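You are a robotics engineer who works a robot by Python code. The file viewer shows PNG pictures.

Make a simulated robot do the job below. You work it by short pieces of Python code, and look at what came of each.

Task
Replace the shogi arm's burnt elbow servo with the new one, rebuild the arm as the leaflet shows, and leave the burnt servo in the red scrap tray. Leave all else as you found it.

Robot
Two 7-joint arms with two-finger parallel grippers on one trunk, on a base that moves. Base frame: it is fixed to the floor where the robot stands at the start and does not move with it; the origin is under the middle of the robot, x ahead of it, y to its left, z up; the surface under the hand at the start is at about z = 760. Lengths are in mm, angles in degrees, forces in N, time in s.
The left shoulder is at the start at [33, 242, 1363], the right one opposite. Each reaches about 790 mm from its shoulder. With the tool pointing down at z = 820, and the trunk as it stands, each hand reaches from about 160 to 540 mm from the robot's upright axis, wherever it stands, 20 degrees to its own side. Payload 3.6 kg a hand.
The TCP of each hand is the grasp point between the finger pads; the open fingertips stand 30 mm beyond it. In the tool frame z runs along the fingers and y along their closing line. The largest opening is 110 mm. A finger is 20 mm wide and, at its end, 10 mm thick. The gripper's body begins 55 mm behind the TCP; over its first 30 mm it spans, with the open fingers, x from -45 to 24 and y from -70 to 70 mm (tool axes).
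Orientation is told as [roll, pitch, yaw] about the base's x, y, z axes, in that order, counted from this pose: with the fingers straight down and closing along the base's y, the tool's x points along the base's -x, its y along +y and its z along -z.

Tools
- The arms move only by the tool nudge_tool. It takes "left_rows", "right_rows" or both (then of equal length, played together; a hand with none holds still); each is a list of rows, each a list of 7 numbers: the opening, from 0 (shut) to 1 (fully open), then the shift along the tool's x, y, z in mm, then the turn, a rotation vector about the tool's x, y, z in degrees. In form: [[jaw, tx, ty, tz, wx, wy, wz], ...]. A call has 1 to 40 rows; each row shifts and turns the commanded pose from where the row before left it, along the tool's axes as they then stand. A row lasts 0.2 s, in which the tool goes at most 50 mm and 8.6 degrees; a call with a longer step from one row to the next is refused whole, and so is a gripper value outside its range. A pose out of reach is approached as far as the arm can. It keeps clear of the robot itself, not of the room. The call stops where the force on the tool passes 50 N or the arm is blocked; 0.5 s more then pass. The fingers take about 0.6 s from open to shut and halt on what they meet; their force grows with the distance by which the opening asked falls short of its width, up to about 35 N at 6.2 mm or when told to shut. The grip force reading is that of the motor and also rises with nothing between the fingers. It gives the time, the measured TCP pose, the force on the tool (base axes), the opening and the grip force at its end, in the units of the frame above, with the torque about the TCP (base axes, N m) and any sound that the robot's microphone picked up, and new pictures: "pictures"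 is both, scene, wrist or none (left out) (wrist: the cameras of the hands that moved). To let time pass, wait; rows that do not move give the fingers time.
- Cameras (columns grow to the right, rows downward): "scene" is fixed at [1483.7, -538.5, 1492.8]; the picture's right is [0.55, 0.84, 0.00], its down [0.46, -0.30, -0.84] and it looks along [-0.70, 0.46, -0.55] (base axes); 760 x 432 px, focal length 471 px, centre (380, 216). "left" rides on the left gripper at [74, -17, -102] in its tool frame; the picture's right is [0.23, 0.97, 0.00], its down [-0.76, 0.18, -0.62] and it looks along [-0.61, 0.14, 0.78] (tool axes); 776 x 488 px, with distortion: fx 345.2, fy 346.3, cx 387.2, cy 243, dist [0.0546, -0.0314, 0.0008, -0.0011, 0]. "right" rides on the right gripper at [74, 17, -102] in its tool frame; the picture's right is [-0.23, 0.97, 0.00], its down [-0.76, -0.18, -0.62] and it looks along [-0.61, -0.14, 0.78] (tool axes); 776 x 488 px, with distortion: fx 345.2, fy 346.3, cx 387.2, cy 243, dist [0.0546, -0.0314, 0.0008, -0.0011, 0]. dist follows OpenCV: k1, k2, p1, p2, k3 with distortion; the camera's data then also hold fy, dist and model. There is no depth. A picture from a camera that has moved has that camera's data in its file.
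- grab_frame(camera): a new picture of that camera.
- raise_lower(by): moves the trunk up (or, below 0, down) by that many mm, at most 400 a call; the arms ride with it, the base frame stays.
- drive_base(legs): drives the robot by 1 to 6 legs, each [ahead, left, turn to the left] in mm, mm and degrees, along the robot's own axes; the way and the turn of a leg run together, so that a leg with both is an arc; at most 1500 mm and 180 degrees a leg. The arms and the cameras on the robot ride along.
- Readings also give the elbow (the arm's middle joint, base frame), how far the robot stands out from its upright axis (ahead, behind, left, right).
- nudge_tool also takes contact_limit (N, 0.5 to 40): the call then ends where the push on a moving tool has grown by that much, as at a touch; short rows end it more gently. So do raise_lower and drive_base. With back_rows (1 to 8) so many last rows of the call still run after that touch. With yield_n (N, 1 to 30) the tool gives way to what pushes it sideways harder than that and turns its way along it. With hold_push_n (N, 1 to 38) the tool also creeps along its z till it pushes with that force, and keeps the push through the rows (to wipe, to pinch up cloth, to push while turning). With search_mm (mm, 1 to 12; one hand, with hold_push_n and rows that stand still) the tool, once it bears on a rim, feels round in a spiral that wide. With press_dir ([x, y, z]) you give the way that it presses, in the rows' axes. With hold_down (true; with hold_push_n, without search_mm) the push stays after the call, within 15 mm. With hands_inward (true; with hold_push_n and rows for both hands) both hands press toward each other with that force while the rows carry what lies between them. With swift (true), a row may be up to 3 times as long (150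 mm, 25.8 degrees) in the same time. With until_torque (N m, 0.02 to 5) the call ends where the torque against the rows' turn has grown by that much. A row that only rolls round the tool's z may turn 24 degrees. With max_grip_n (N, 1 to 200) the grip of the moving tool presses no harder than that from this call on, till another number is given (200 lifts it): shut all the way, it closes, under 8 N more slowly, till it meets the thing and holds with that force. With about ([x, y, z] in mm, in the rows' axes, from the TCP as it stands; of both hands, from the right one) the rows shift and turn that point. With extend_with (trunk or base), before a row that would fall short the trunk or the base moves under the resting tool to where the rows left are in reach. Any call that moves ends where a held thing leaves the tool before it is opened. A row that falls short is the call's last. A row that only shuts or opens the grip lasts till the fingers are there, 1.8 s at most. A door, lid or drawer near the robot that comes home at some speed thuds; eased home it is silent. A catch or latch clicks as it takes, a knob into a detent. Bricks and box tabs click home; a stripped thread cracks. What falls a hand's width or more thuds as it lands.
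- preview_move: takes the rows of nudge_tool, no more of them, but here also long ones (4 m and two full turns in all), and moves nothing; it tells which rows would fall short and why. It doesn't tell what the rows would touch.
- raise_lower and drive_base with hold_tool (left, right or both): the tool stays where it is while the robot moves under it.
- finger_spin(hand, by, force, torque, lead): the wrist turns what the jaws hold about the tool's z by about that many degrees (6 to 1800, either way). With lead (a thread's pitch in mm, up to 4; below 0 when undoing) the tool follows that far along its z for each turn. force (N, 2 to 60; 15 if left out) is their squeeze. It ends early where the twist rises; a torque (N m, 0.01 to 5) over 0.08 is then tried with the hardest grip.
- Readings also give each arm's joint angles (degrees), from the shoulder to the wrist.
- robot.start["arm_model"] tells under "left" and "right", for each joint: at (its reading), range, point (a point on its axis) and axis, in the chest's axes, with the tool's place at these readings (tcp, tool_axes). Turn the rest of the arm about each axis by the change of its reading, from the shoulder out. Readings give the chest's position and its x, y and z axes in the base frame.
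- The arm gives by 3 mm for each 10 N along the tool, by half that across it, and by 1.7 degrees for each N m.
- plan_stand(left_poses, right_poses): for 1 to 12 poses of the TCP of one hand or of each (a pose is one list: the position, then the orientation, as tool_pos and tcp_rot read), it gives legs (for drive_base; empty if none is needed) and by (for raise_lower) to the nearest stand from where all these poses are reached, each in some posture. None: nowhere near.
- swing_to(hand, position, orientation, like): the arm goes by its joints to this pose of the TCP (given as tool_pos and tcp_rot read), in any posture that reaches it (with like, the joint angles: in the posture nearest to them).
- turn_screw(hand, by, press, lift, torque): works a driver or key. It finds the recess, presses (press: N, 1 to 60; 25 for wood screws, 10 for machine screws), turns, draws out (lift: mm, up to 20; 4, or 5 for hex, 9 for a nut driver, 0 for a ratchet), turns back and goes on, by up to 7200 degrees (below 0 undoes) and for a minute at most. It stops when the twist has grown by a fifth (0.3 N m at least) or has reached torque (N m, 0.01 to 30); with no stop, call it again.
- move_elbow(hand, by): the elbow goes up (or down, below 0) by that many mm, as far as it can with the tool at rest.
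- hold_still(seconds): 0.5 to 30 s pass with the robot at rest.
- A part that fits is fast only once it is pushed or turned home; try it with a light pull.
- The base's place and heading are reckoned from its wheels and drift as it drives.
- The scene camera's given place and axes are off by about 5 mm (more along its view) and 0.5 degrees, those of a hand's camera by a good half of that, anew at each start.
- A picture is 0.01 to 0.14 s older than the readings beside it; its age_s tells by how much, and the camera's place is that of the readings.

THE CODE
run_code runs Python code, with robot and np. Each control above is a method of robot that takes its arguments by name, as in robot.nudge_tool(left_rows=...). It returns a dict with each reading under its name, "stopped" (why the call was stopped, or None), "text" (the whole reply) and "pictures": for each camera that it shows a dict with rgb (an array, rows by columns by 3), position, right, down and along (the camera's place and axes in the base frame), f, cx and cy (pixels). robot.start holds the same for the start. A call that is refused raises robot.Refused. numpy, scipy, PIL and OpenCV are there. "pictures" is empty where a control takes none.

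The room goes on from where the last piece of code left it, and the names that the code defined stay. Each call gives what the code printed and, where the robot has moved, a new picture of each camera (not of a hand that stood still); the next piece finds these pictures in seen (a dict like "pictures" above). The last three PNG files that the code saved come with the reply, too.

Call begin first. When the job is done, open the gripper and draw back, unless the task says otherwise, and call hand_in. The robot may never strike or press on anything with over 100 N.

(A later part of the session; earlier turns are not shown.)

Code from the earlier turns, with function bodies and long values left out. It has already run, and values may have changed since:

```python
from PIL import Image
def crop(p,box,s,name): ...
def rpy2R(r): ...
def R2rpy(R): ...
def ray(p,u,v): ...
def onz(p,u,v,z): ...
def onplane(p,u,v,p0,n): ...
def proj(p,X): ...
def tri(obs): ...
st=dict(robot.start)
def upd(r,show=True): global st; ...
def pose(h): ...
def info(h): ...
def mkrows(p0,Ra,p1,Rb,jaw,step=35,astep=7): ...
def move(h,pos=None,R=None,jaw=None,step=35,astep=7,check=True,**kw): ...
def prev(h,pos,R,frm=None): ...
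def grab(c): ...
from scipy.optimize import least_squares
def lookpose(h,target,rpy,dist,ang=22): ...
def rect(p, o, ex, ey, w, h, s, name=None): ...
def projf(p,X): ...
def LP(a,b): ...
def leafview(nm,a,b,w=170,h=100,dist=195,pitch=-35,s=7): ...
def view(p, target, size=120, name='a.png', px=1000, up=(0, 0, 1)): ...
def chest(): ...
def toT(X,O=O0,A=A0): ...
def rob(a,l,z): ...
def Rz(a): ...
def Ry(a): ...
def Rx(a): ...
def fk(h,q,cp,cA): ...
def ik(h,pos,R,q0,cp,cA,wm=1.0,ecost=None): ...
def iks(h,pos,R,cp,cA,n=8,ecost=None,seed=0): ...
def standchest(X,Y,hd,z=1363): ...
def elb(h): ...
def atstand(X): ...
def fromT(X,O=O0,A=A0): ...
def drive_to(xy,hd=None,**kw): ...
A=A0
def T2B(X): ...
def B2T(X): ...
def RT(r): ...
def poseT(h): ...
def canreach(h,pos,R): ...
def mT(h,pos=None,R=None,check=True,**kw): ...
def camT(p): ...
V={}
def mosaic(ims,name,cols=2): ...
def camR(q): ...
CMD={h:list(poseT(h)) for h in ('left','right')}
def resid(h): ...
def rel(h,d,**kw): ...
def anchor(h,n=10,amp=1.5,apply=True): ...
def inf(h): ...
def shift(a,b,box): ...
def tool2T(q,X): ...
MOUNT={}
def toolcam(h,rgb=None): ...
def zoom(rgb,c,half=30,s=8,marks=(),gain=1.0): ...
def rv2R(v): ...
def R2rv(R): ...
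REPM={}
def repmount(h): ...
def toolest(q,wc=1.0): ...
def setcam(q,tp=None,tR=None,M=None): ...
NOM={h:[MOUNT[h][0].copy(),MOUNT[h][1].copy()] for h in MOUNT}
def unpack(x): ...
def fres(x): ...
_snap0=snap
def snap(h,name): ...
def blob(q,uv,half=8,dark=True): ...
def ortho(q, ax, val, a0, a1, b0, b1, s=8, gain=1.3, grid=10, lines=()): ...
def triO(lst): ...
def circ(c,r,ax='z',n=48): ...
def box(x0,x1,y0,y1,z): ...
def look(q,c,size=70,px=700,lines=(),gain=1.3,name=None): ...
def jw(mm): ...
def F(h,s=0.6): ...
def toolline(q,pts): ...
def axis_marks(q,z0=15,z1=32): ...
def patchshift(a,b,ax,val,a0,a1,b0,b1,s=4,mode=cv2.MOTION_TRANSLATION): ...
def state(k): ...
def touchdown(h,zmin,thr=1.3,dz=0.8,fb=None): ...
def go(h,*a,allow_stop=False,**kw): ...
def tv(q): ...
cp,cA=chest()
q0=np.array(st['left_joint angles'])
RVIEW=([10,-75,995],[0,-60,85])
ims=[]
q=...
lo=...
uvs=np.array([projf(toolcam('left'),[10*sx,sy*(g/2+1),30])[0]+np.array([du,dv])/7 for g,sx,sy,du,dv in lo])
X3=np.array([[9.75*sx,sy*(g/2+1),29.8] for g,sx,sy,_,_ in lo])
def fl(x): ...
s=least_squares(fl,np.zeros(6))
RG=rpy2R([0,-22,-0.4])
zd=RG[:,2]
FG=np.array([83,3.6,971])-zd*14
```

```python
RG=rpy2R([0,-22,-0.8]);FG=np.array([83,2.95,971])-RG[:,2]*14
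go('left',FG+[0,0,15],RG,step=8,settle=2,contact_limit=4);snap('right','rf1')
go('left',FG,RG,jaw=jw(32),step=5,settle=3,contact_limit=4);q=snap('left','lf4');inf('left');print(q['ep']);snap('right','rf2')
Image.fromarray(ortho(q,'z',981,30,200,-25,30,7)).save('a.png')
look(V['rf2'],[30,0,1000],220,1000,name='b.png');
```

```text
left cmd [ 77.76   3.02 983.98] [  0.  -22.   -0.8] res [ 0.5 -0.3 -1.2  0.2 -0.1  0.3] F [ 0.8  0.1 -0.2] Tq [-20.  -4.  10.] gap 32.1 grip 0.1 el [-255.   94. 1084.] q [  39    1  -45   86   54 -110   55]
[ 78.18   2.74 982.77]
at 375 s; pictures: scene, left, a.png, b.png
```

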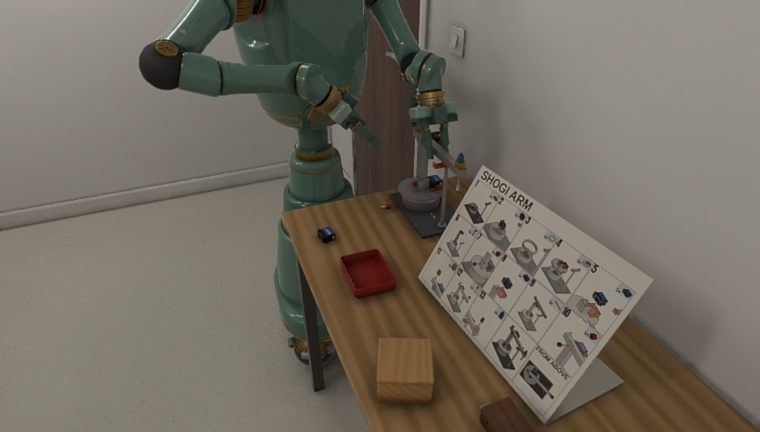

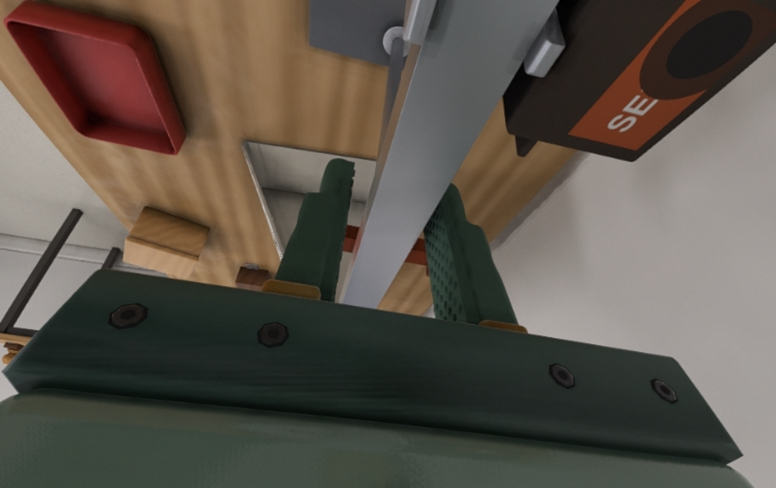

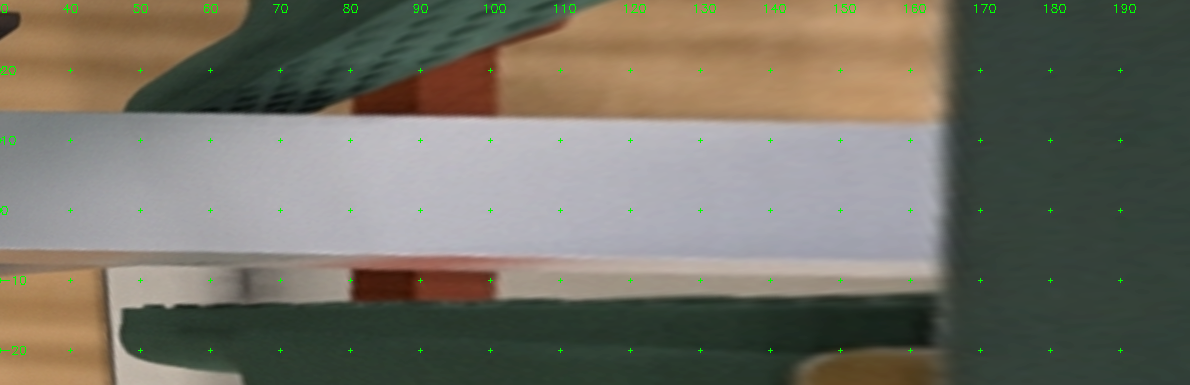

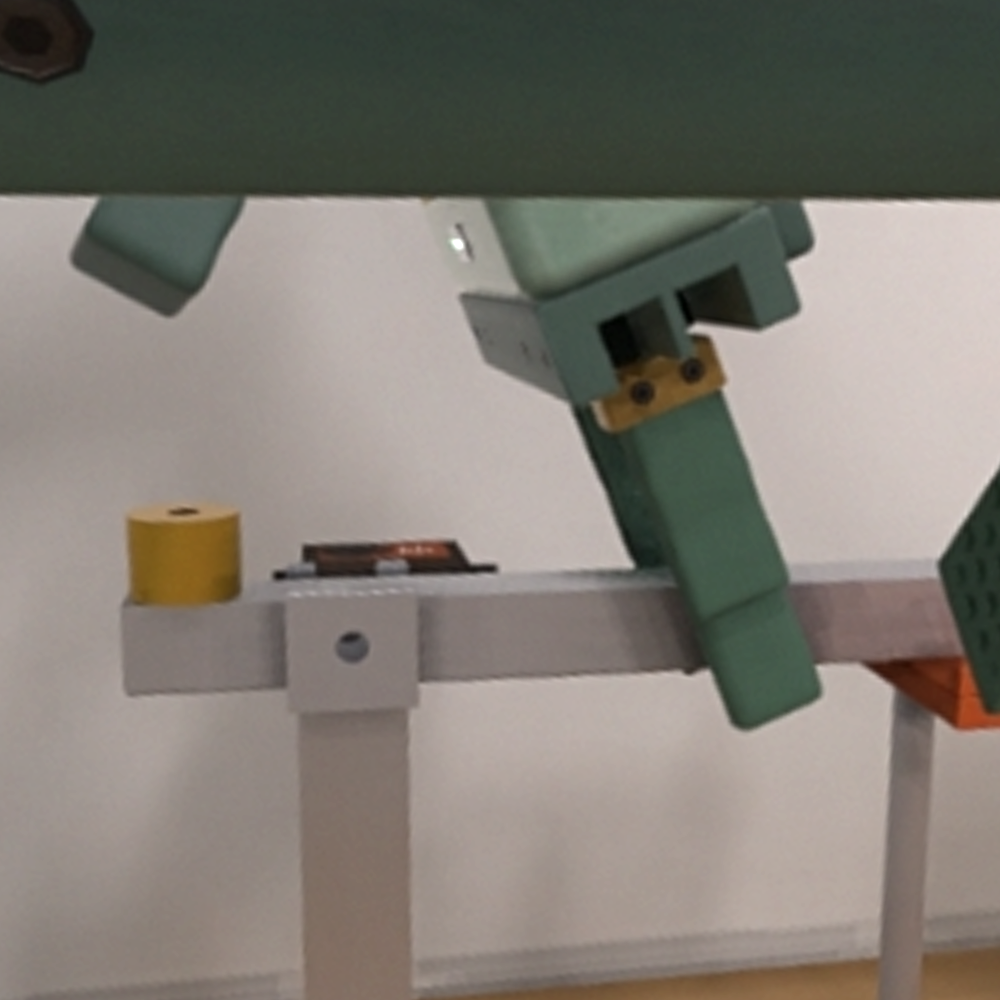

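```python
RVIEW2=([-5,-105,992],[0,-60,85])
go('right',*RVIEW2,settle=3);inf('right')
rel('left',[0,0.8,0],settle=2);fl0=F('left',2);snap('right','rf3');snap('left','lf5')
go('left',jaw=0,settle=6,max_grip_n=200);inf('left');print(F('left',1.5)-fl0);snap('right','rf_grip');snap('left','lf_grip');FGC=CMD['left'][0].copy()
for i in range(3):
    rel('left',[0,0,1.5],settle=2,contact_limit=6);print(F('left',1.5)-fl0,np.round(Rz(-A)@st['left_torque']*1000));snap('right','rf_up%d'%i);snap('left','lf_up%d'%i)
mosaic([ortho(V[k],'y',-9,-55,75,945,1010,6) for k in ('rf3','rf_grip','rf_up0','rf_up2')],'a.png',2)
```

```text
right cmd [  -5. -105.  992.] [  0. -60.  85.] res [ 2.6 -1.5  1.5  0.   0.  -0.2] F [ 0.   1.7 -0.2] Tq [-14.  17.   0.] gap 109.8 grip 0.0 el [   7. -550. 1154.] q [ 42  51 -81 122  22 -29  44]
left cmd [ 77.76   3.82 983.98] [  0.  -22.   -0.8] res [ 1.1  0.2  0.1  0.1 -0.1  0.2] F [ 0.5 -0.5  0.8] Tq [-38. 176.  10.] gap 19.5 grip 34.6 el [-258.   96. 1084.] q [  39    1  -45   86   54 -110   55]
[-0.28  0.35  0.7 ]
[-0.15  0.68 -0.4 ] [15. 24.  0.]
[-0.34  0.13 -1.5 ] [-59. -13. -30.]
[ 0.63 -0.07 -2.3 ] [-29.  -6.  20.]
at 390 s; pictures: scene, right, left, a.png
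```

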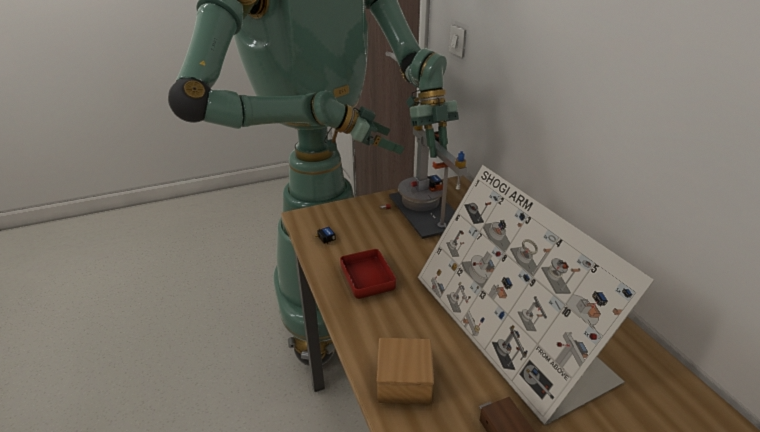

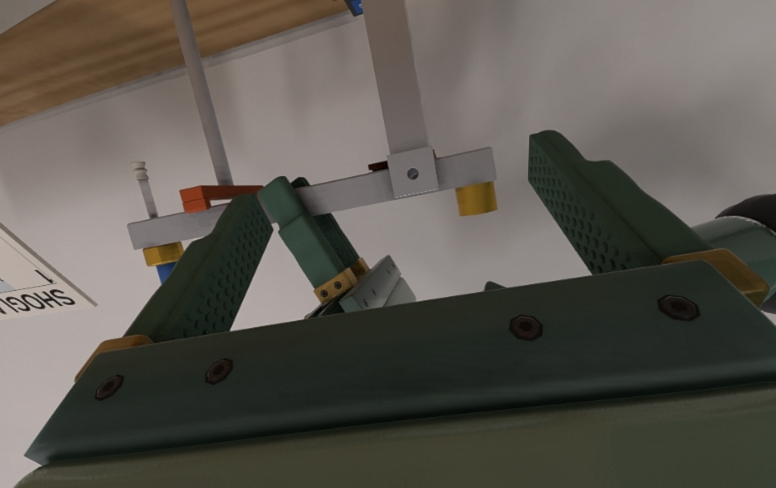

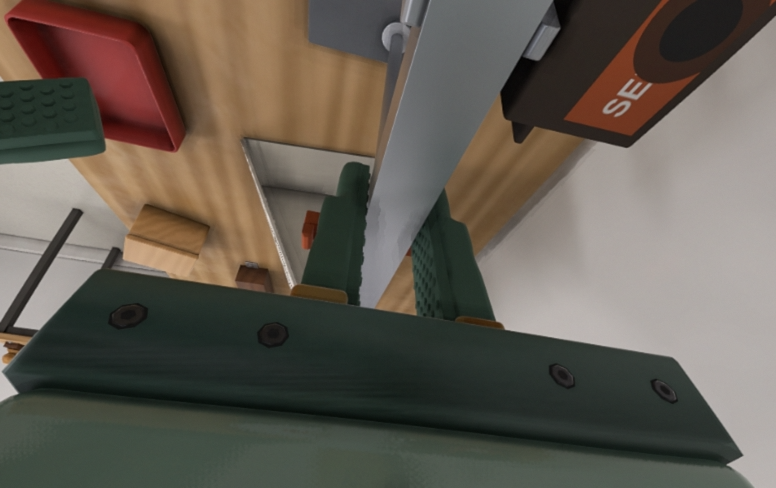

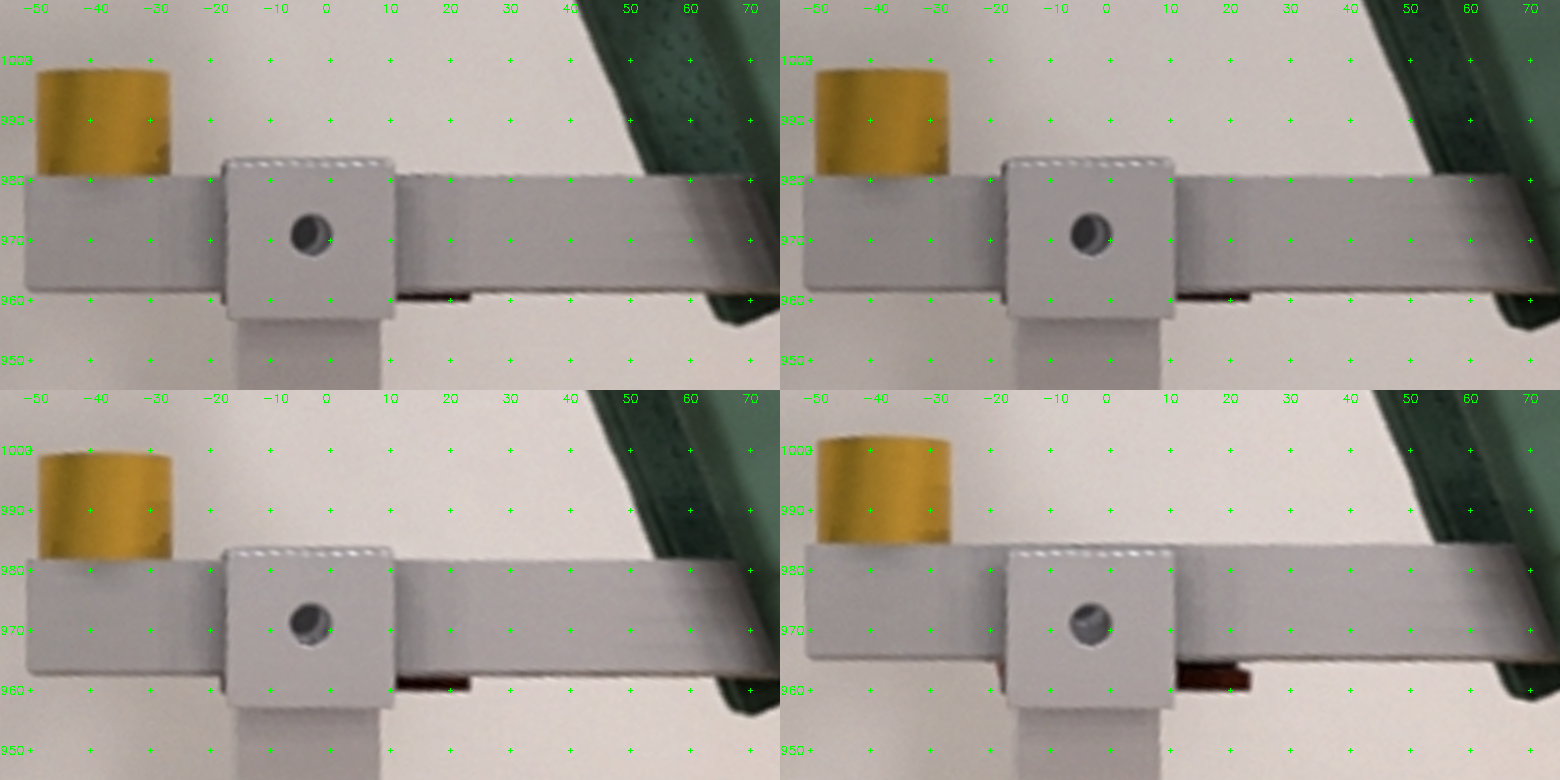

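```python
for dz in (8,12,16,20,24,28,34):
    go('left',FGC+[0,0,dz],step=2,settle=2,contact_limit=4);f=F('left',1.2)-fl0;print(dz,f,st['left_finger_gap']);snap('right','rf_z%d'%dz);snap('left','lf_z%d'%dz)
    if abs(f[2])>4.5: break
mosaic([ortho(V[k],'y',-9,-55,75,945,1030,6) for k in ('rf_z8','rf_z16','rf_z24','rf_z%d'%dz)],'a.png',2)
```

```text
8 [ 0.35  0.28 -1.8 ] 19.5
12 [ 0.78 -0.75 -2.5 ] 19.5
16 [ 0.55 -0.19 -1.  ] 19.5
20 [ 1.22 -0.45 -1.7 ] 19.5
24 [ 0.97 -0.2  -2.3 ] 19.5
28 [ 1.24 -0.04 -2.7 ] 19.5
34 [-0.7   0.87 -1.4 ] 19.5
at 405 s; pictures: scene, left, a.png
```

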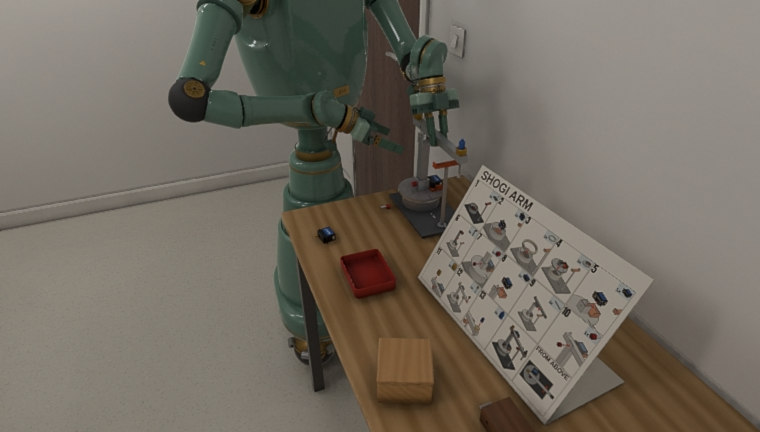

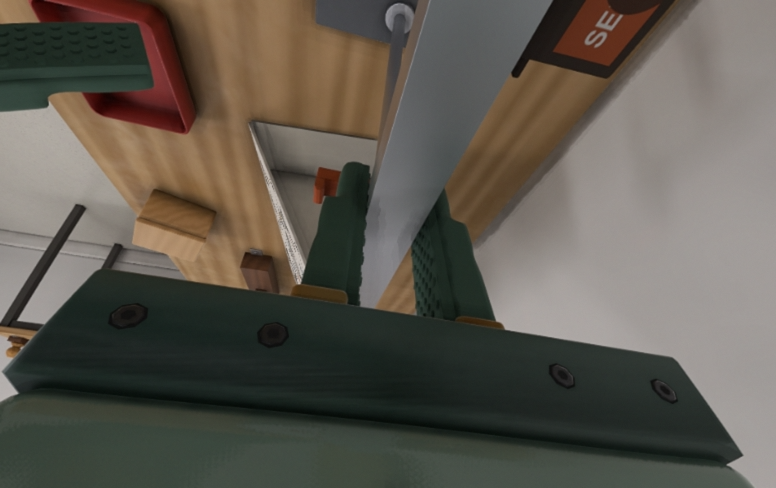

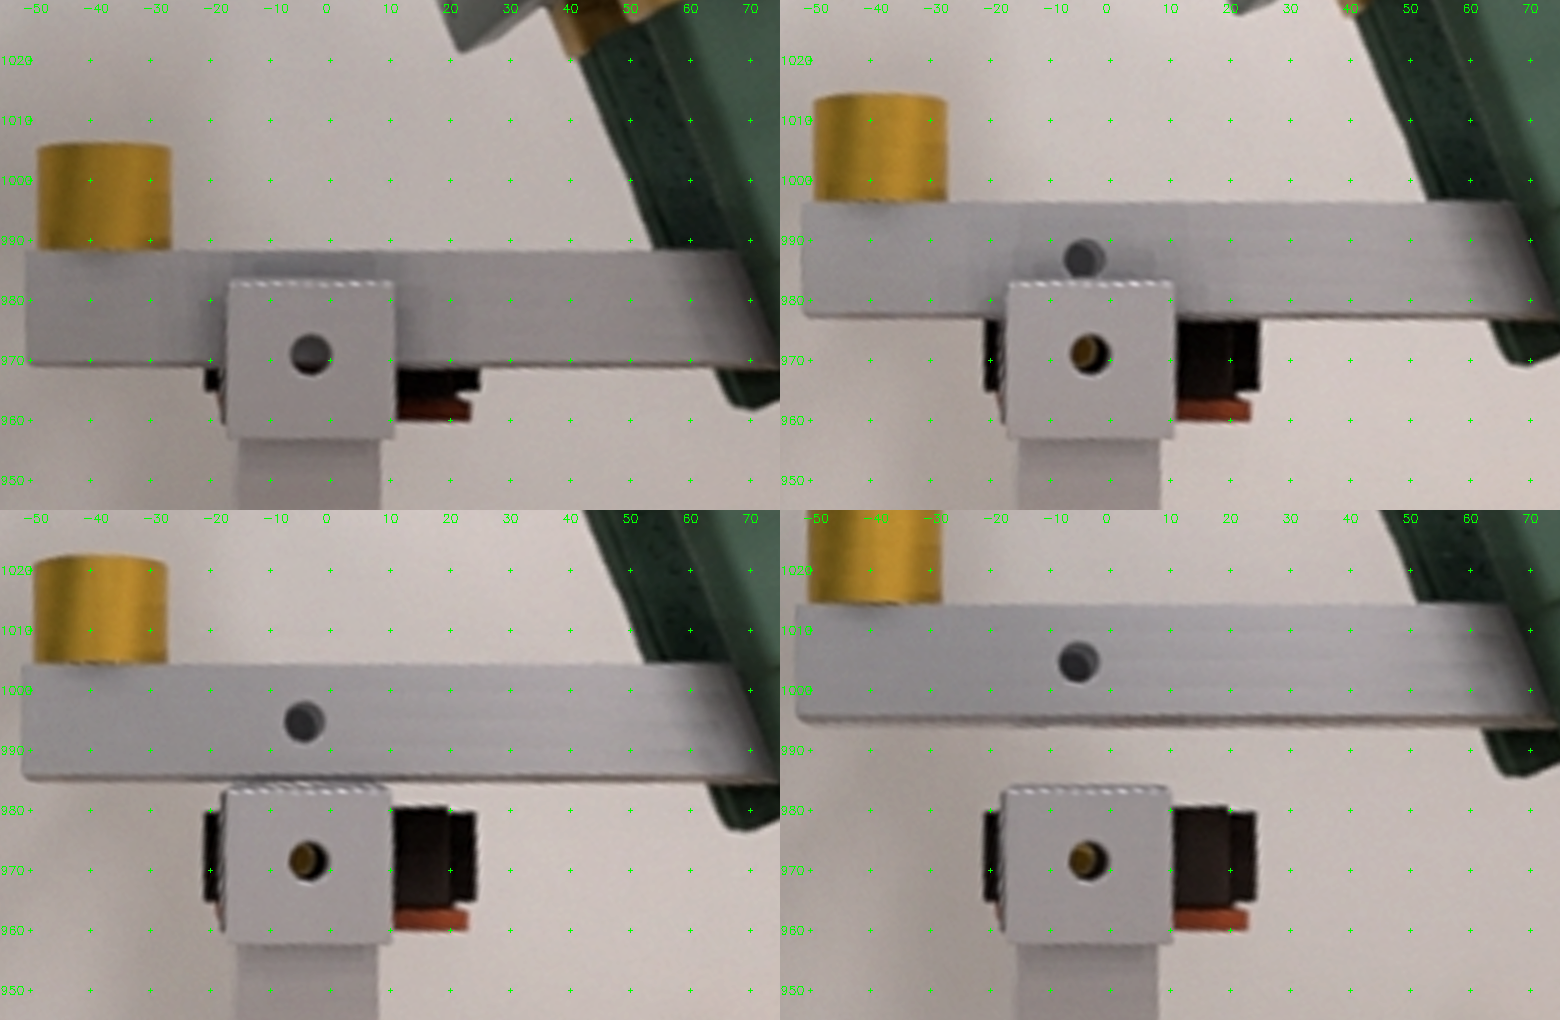

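```python
LPATH=[(FGC+[0,0,110],RG),([125,20,1170],rpy2R([0,-22,-0.8])),([150,50,1270],rpy2R([0,-26,-0.8])),([160,70,1350],rpy2R([0,-29,-0.8])),([160,75,1405],rpy2R([0,-32,-0.8]))]
for X,R in LPATH:
    go('left',X,R,step=12,astep=2);inf('left')
    if B2T(st['left_elbow'])[1]>125: print('elbow out');break
q=snap('left','lf_park');print(shift(V['lf_z34'],q,(365,20,470,200)))
```

```text
left cmd [  77.76    3.82 1093.98] [  0.  -22.   -0.8] res [ 0.7 -1.1 -0.1  0.2 -0.1  0.2] F [ 0.5  1.1 -2.1] Tq [-26.  25. -10.] gap 19.5 grip 35.2 el [-221.   80. 1109.] q [  45   -5  -37   94   72 -138   70]
left cmd [ 125.   20. 1170.] [  0.  -22.   -0.8] res [-0.1 -0.3 -0.6  0.2 -0.1  0.2] F [ 0.3 -0.3 -2.9] Tq [31. -3. 20.] gap 19.5 grip 34.9 el [-173.   95. 1179.] q [  61   -8  -34   81   79 -140   71]
left cmd [ 150.   50. 1270.] [ -0.  -26.   -0.8] res [-1.1  0.5  0.  -0.3 -0.3  0.2] F [-1.6 -0.  -1.5] Tq [-26.  25. -40.] gap 19.5 grip 34.6 el [-154.  112. 1256.] q [  76   -6  -32   71   86 -140   69]
left cmd [ 160.   70. 1350.] [  0.  -29.   -0.8] res [-0.2  0.9  1.5 -0.2 -0.2  0.1] F [ 0.1  0.  -2.3] Tq [ 33.  38. -10.] gap 19.5 grip 35.0 el [-146.  111. 1323.] q [  88   -7  -28   61   88 -139   65]
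left cmd [ 160.   75. 1405.] [  0.  -32.   -0.8] res [ 0.3 -1.3  0.3 -0.  -0.1  0.2] F [-1.  -0.1 -3.2] Tq [-14.  17.   0.] gap 19.5 grip 35.2 el [-144.  108. 1365.] q [  96   -8  -26   55   88 -137   62]
(array([  4.08, -53.21], dtype=float32), 0.4173020853191052)
at 415 s; pictures: scene, left
```

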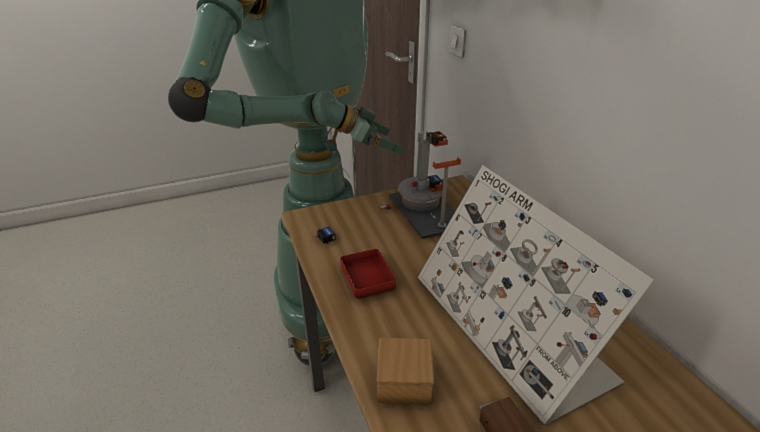

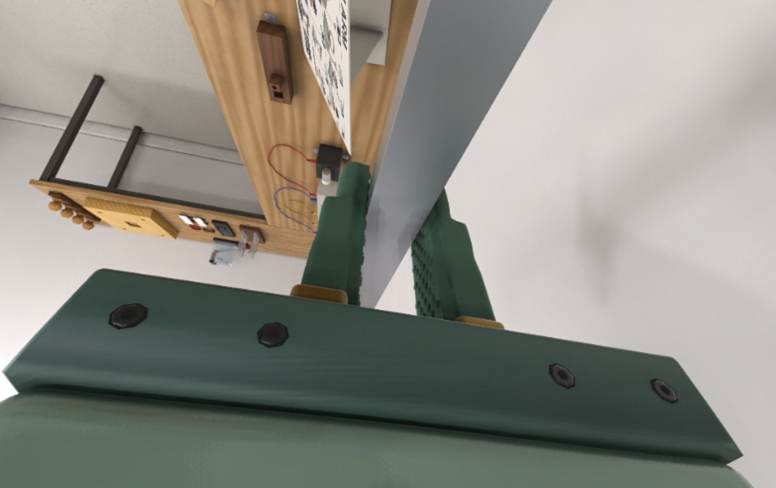

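```python
go('right',[0,-110,1030],[0,-35,88]);inf('right')
for nm,X,rp in (('s0',[8,0,1055],[0,0,90]),('s1',[8,45,1050],[0,0,90]),('s2',[-20,30,1045],[0,-20,10])):
    go('right',X,rp,step=20,settle=3);snap('right',nm);inf('right');print(V[nm]['position'])
mosaic([ortho(V['s0'],'z',981,-35,45,-15,65,9,1.8),ortho(V['s1'],'z',981,-35,45,-15,65,9,1.8),ortho(V['s2'],'z',981,-35,45,-15,65,9,1.8),ortho(V['s2'],'x',-14,-15,65,930,1010,9,1.8)],'a.png')
```

```text
right cmd [   0. -110. 1030.] [ -0. -35.  88.] res [ 0.2 -1.   0.6  0.1  0.1  0.2] F [-0.5 -0.6 -0.9] Tq [-15. -24.   0.] gap 109.8 grip 0.1 el [  66. -497. 1232.] q [ 71  47 -94 127  66 -60  44]
right cmd [   8.    0. 1055.] [ 0.  0. 90.] res [-0.1 -0.1 -0.6 -0.  -0.1 -0.3] F [ 0.3 -0.3 -0.5] Tq [-14.  17.  20.] gap 109.8 grip 0.0 el [  60. -279. 1302.] q [  90    7 -101   86  116  -94   46]
[  -5.86  -69.33 1153.15]
right cmd [   8.   45. 1050.] [ 0.  0. 90.] res [ 0.4 -0.9  0.7 -0.  -0.1 -0.2] F [ 0.9 -0.4  0.5] Tq [-20.  -4. -30.] gap 109.8 grip 0.1 el [  37. -241. 1298.] q [  88   -1 -100   73  117  -96   41]
[  -6.13  -24.94 1148.71]
right cmd [ -20.   30. 1045.] [ -0. -20.  10.] res [ 1.3 -0.1  0.6  0.  -0.1 -0.1] F [-0.3  0.3 -0.3] Tq [ -1. -41.  10.] gap 109.8 grip 0.0 el [  23. -215. 1354.] q [ 101   -7 -117   91  103  -84  143]
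[-118.91   27.1  1113.6 ]
at 423 s; pictures: scene, right, a.png
```

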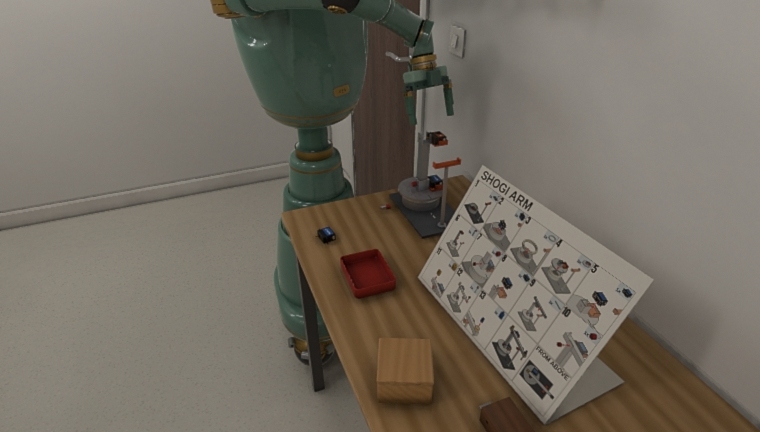

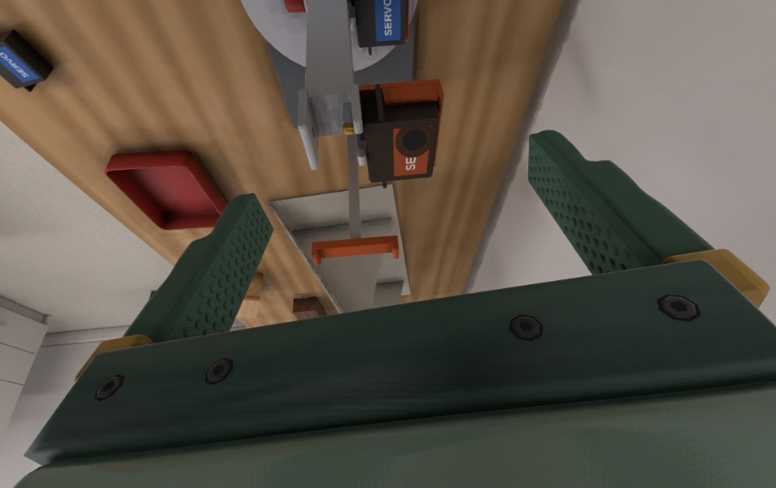

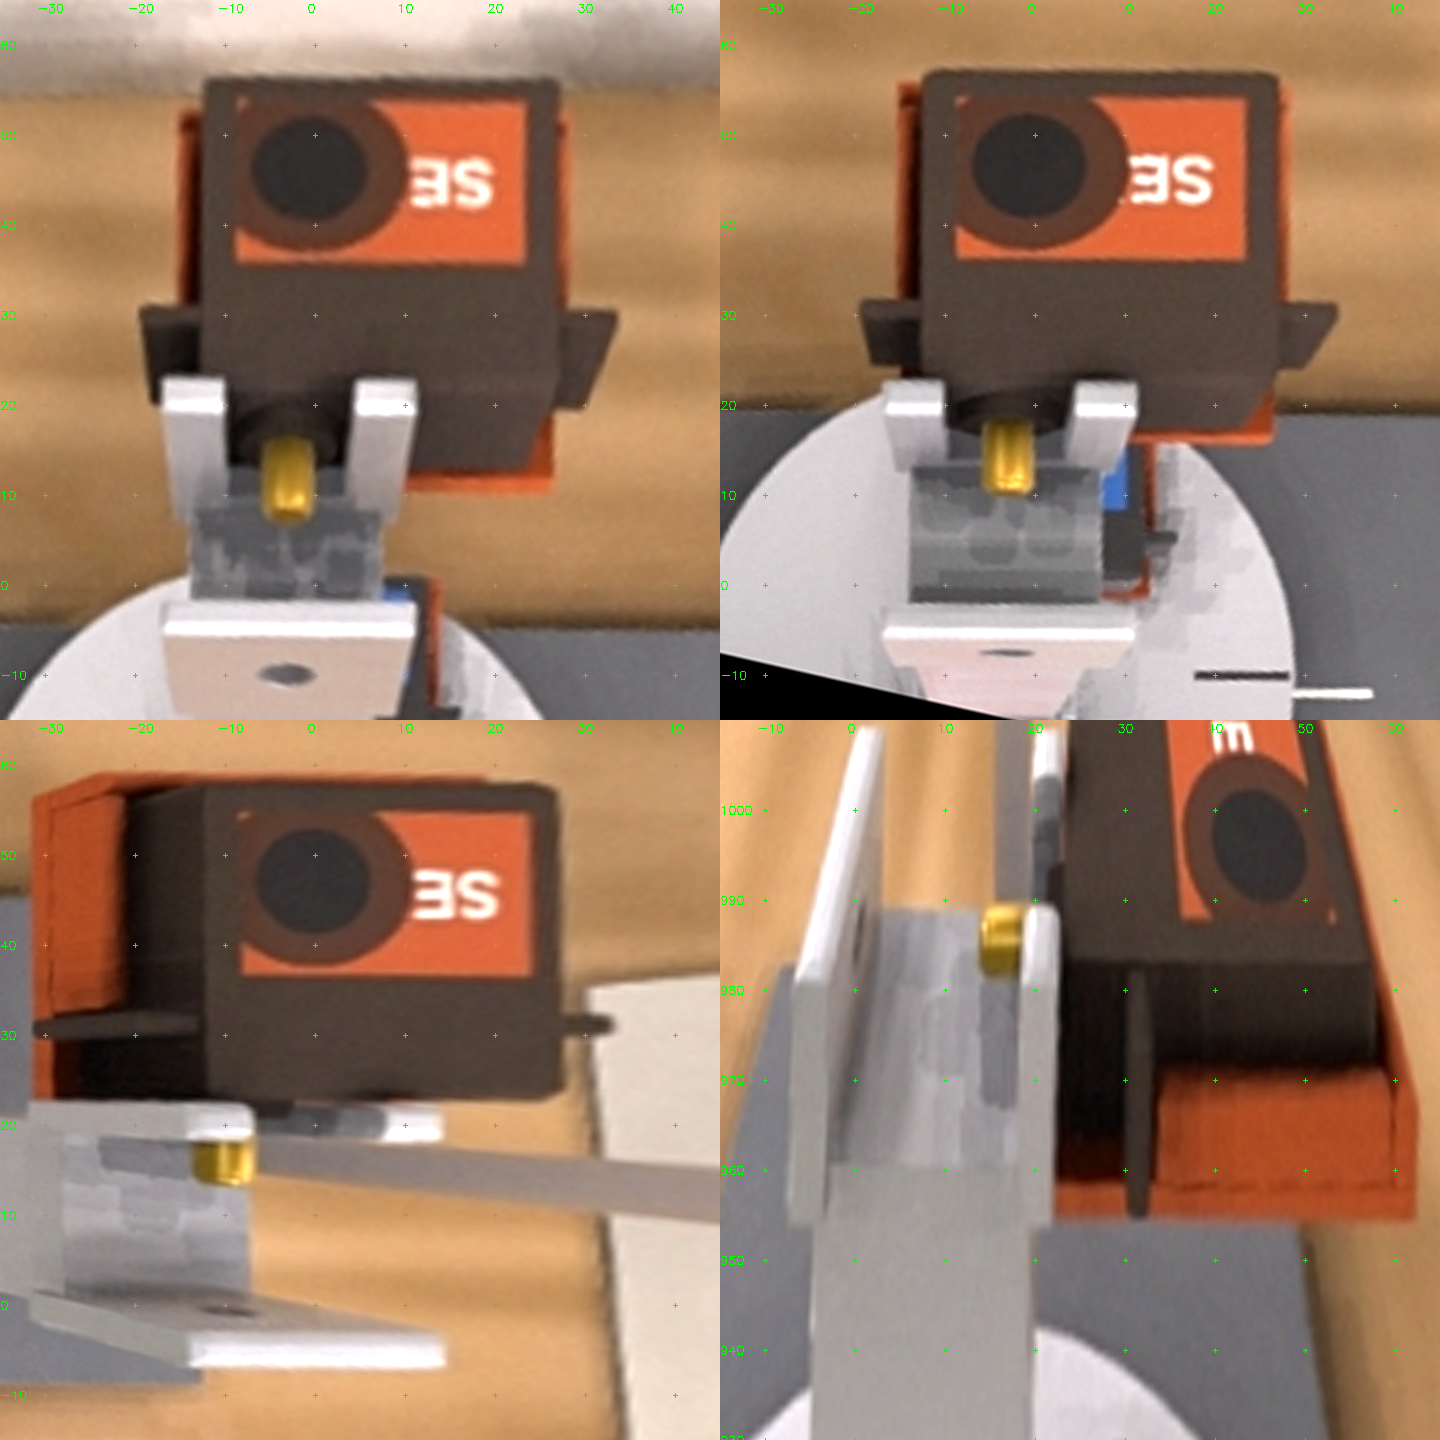

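```python
RS=rpy2R([0,0,89.6])
go('right',[7.4,44.8,1045],RS,step=20,jaw=jw(54));
go('right',[7.4,44.8,1018],step=9,settle=3,contact_limit=4);q=snap('right','s3');inf('right');print(q['ep'])
def padlines(q,zs=(29.8,),extra=0):
    g=q['gap']/2
    return [toolline(q,[[10,s*g,z],[-10,s*g,z]]) for s in (1,-1) for z in zs]
Image.fromarray(ortho(q,'z',981,-35,50,-10,70,12,1.8)).save('a.png')
```

```text
right cmd [   7.4   44.8 1018. ] [ 0.   0.  89.6] res [ 2.9 -1.  -0.9  0.2  0.2 -0.5] F [-1.  -0.4  0.1] Tq [51.  1.  0.] gap 53.8 grip 0.0 el [  31. -236. 1275.] q [  85   -2 -102   70  113  -92   39]
[   8.89   44.1  1017.67]
at 428 s; pictures: scene, right, a.png
```

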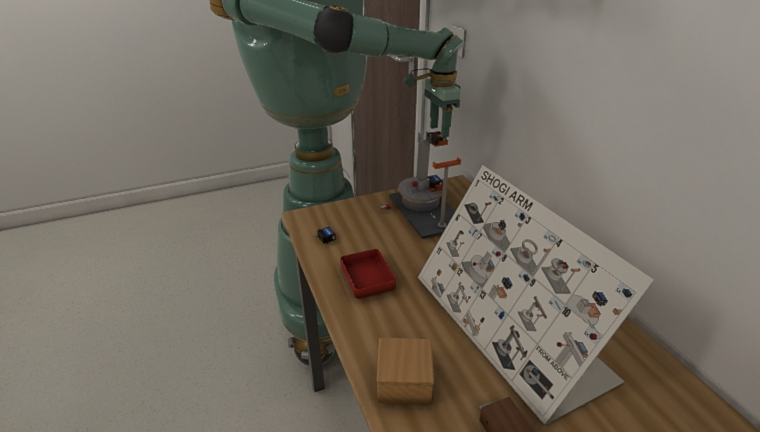

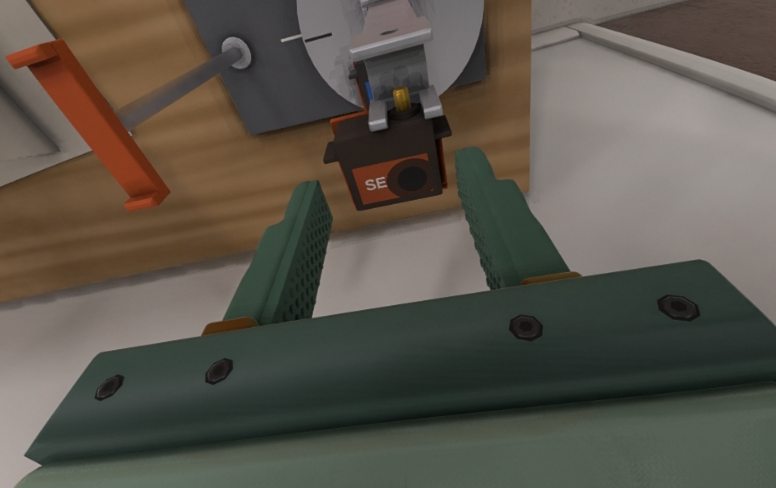

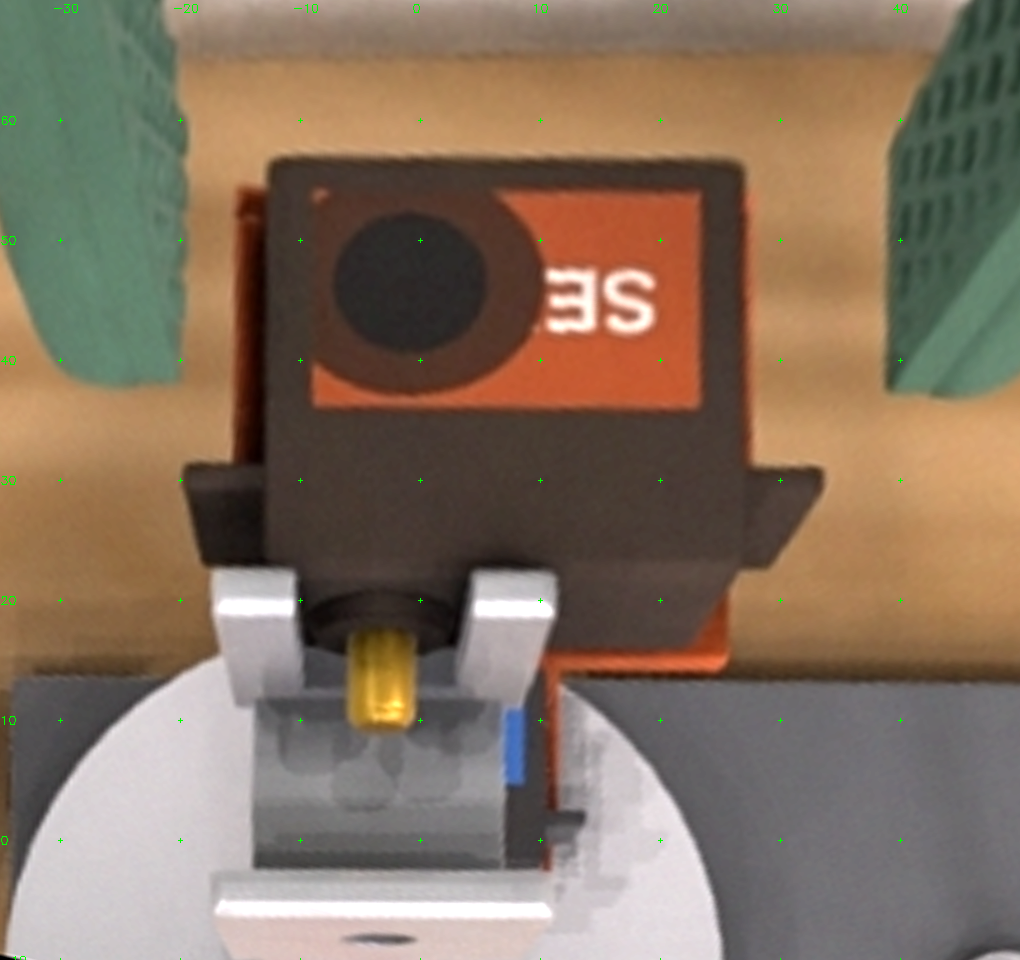

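```python
RS=rpy2R([0,0,90])
go('right',[5.9,45.4,1002.8],RS,jaw=jw(48),step=4,settle=3,contact_limit=3);q=snap('right','s4');inf('right');print(q['ep'],R2rpy(q['eR']))
Image.fromarray(ortho(q,'z',981,-35,50,-10,70,12,1.8)).save('a.png')
```

```text
right cmd [   5.9   45.4 1002.8] [ 0.  0. 90.] res [ 0.1 -0.9  0.   0.1  0.1 -0.3] F [-0.8 -0.9  0.6] Tq [35. 28. 10.] gap 48.0 grip 0.0 el [  27. -237. 1266.] q [  83   -3 -102   69  112  -90   38]
[   6.13   45.18 1002.8 ] [ 0.07 -0.01 89.84]
at 430 s; pictures: scene, right, a.png
```

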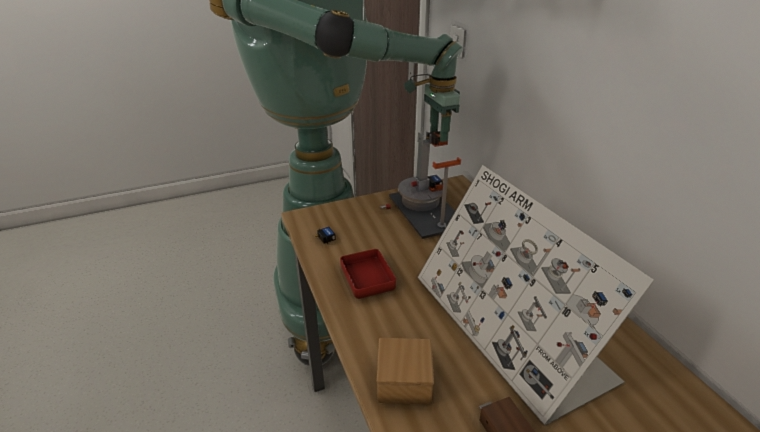

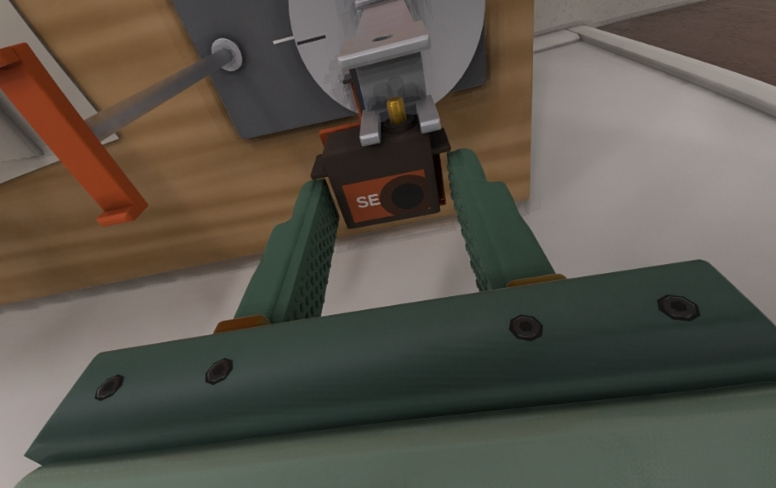

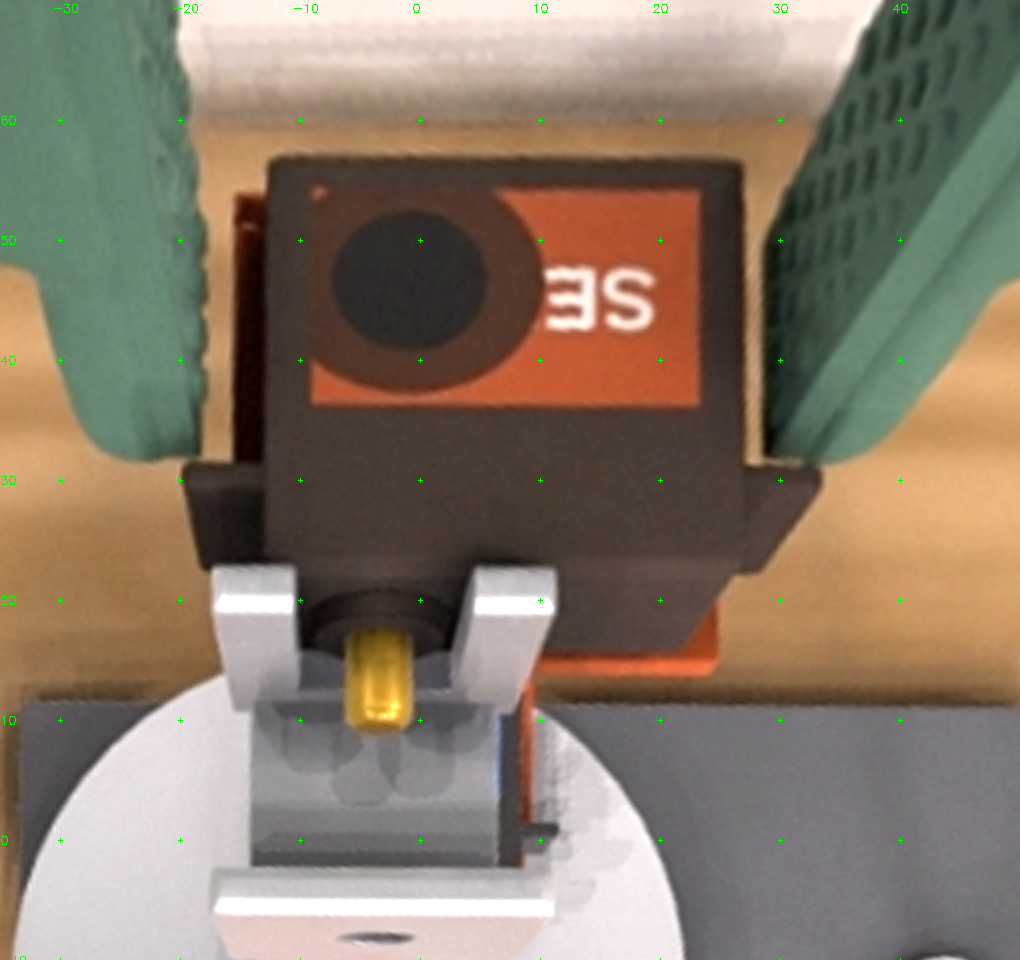

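```python
rel('right',[1.0,0,0],settle=2);f0=F('right',2);snap('right','s5')
go('right',jaw=0,settle=6,max_grip_n=20);inf('right');print(F('right',1.5)-f0);snap('right','s_grip');SGC=CMD['right'][0].copy();print(V['s_grip']['ep'])
ks=['s_grip']
for dz in (1.5,3,6,9,12,16,20,26):
    go('right',SGC+[0,0,dz],step=1.5,settle=2,contact_limit=4);f=F('right',1.2)-f0;print(dz,f,st['right_finger_gap']);snap('right','s_z%d'%dz);ks.append('s_z%d'%dz)
    if abs(f[2])>2.5: break
mosaic([ortho(V[k],'z',981,-35,50,-10,70,6,1.8) for k in (ks[0],ks[2],ks[len(ks)//2],ks[-3],ks[-2],ks[-1])],'a.png',3)
```

```text
right cmd [   6.9   45.4 1002.8] [ 0.  0. 90.] res [ 0.9 -0.4  0.8  0.   0.  -0.3] F [ 0.2 -0.6  1.9] Tq [ 18. -37. -30.] gap 39.2 grip 20.1 el [  29. -234. 1265.] q [  83   -3 -102   69  112  -90   38]
[-0.1  0.9  1.1]
[   7.59   45.46 1003.27]
1.5 [-0.37  0.73 -0.5 ] 39.3
3 [-0.61  0.89  0.5 ] 39.3
6 [-0.4  -0.09 -0.7 ] 39.3
9 [-0.45  0.62 -0.9 ] 39.3
12 [-0.96  0.61 -1.8 ] 39.3
16 [-2.19  0.64 -0.1 ] 39.3
20 [-0.7   0.36 -0.7 ] 39.3
26 [-0.08  0.8   0.4 ] 39.3
at 454 s; pictures: scene, right, a.png
```

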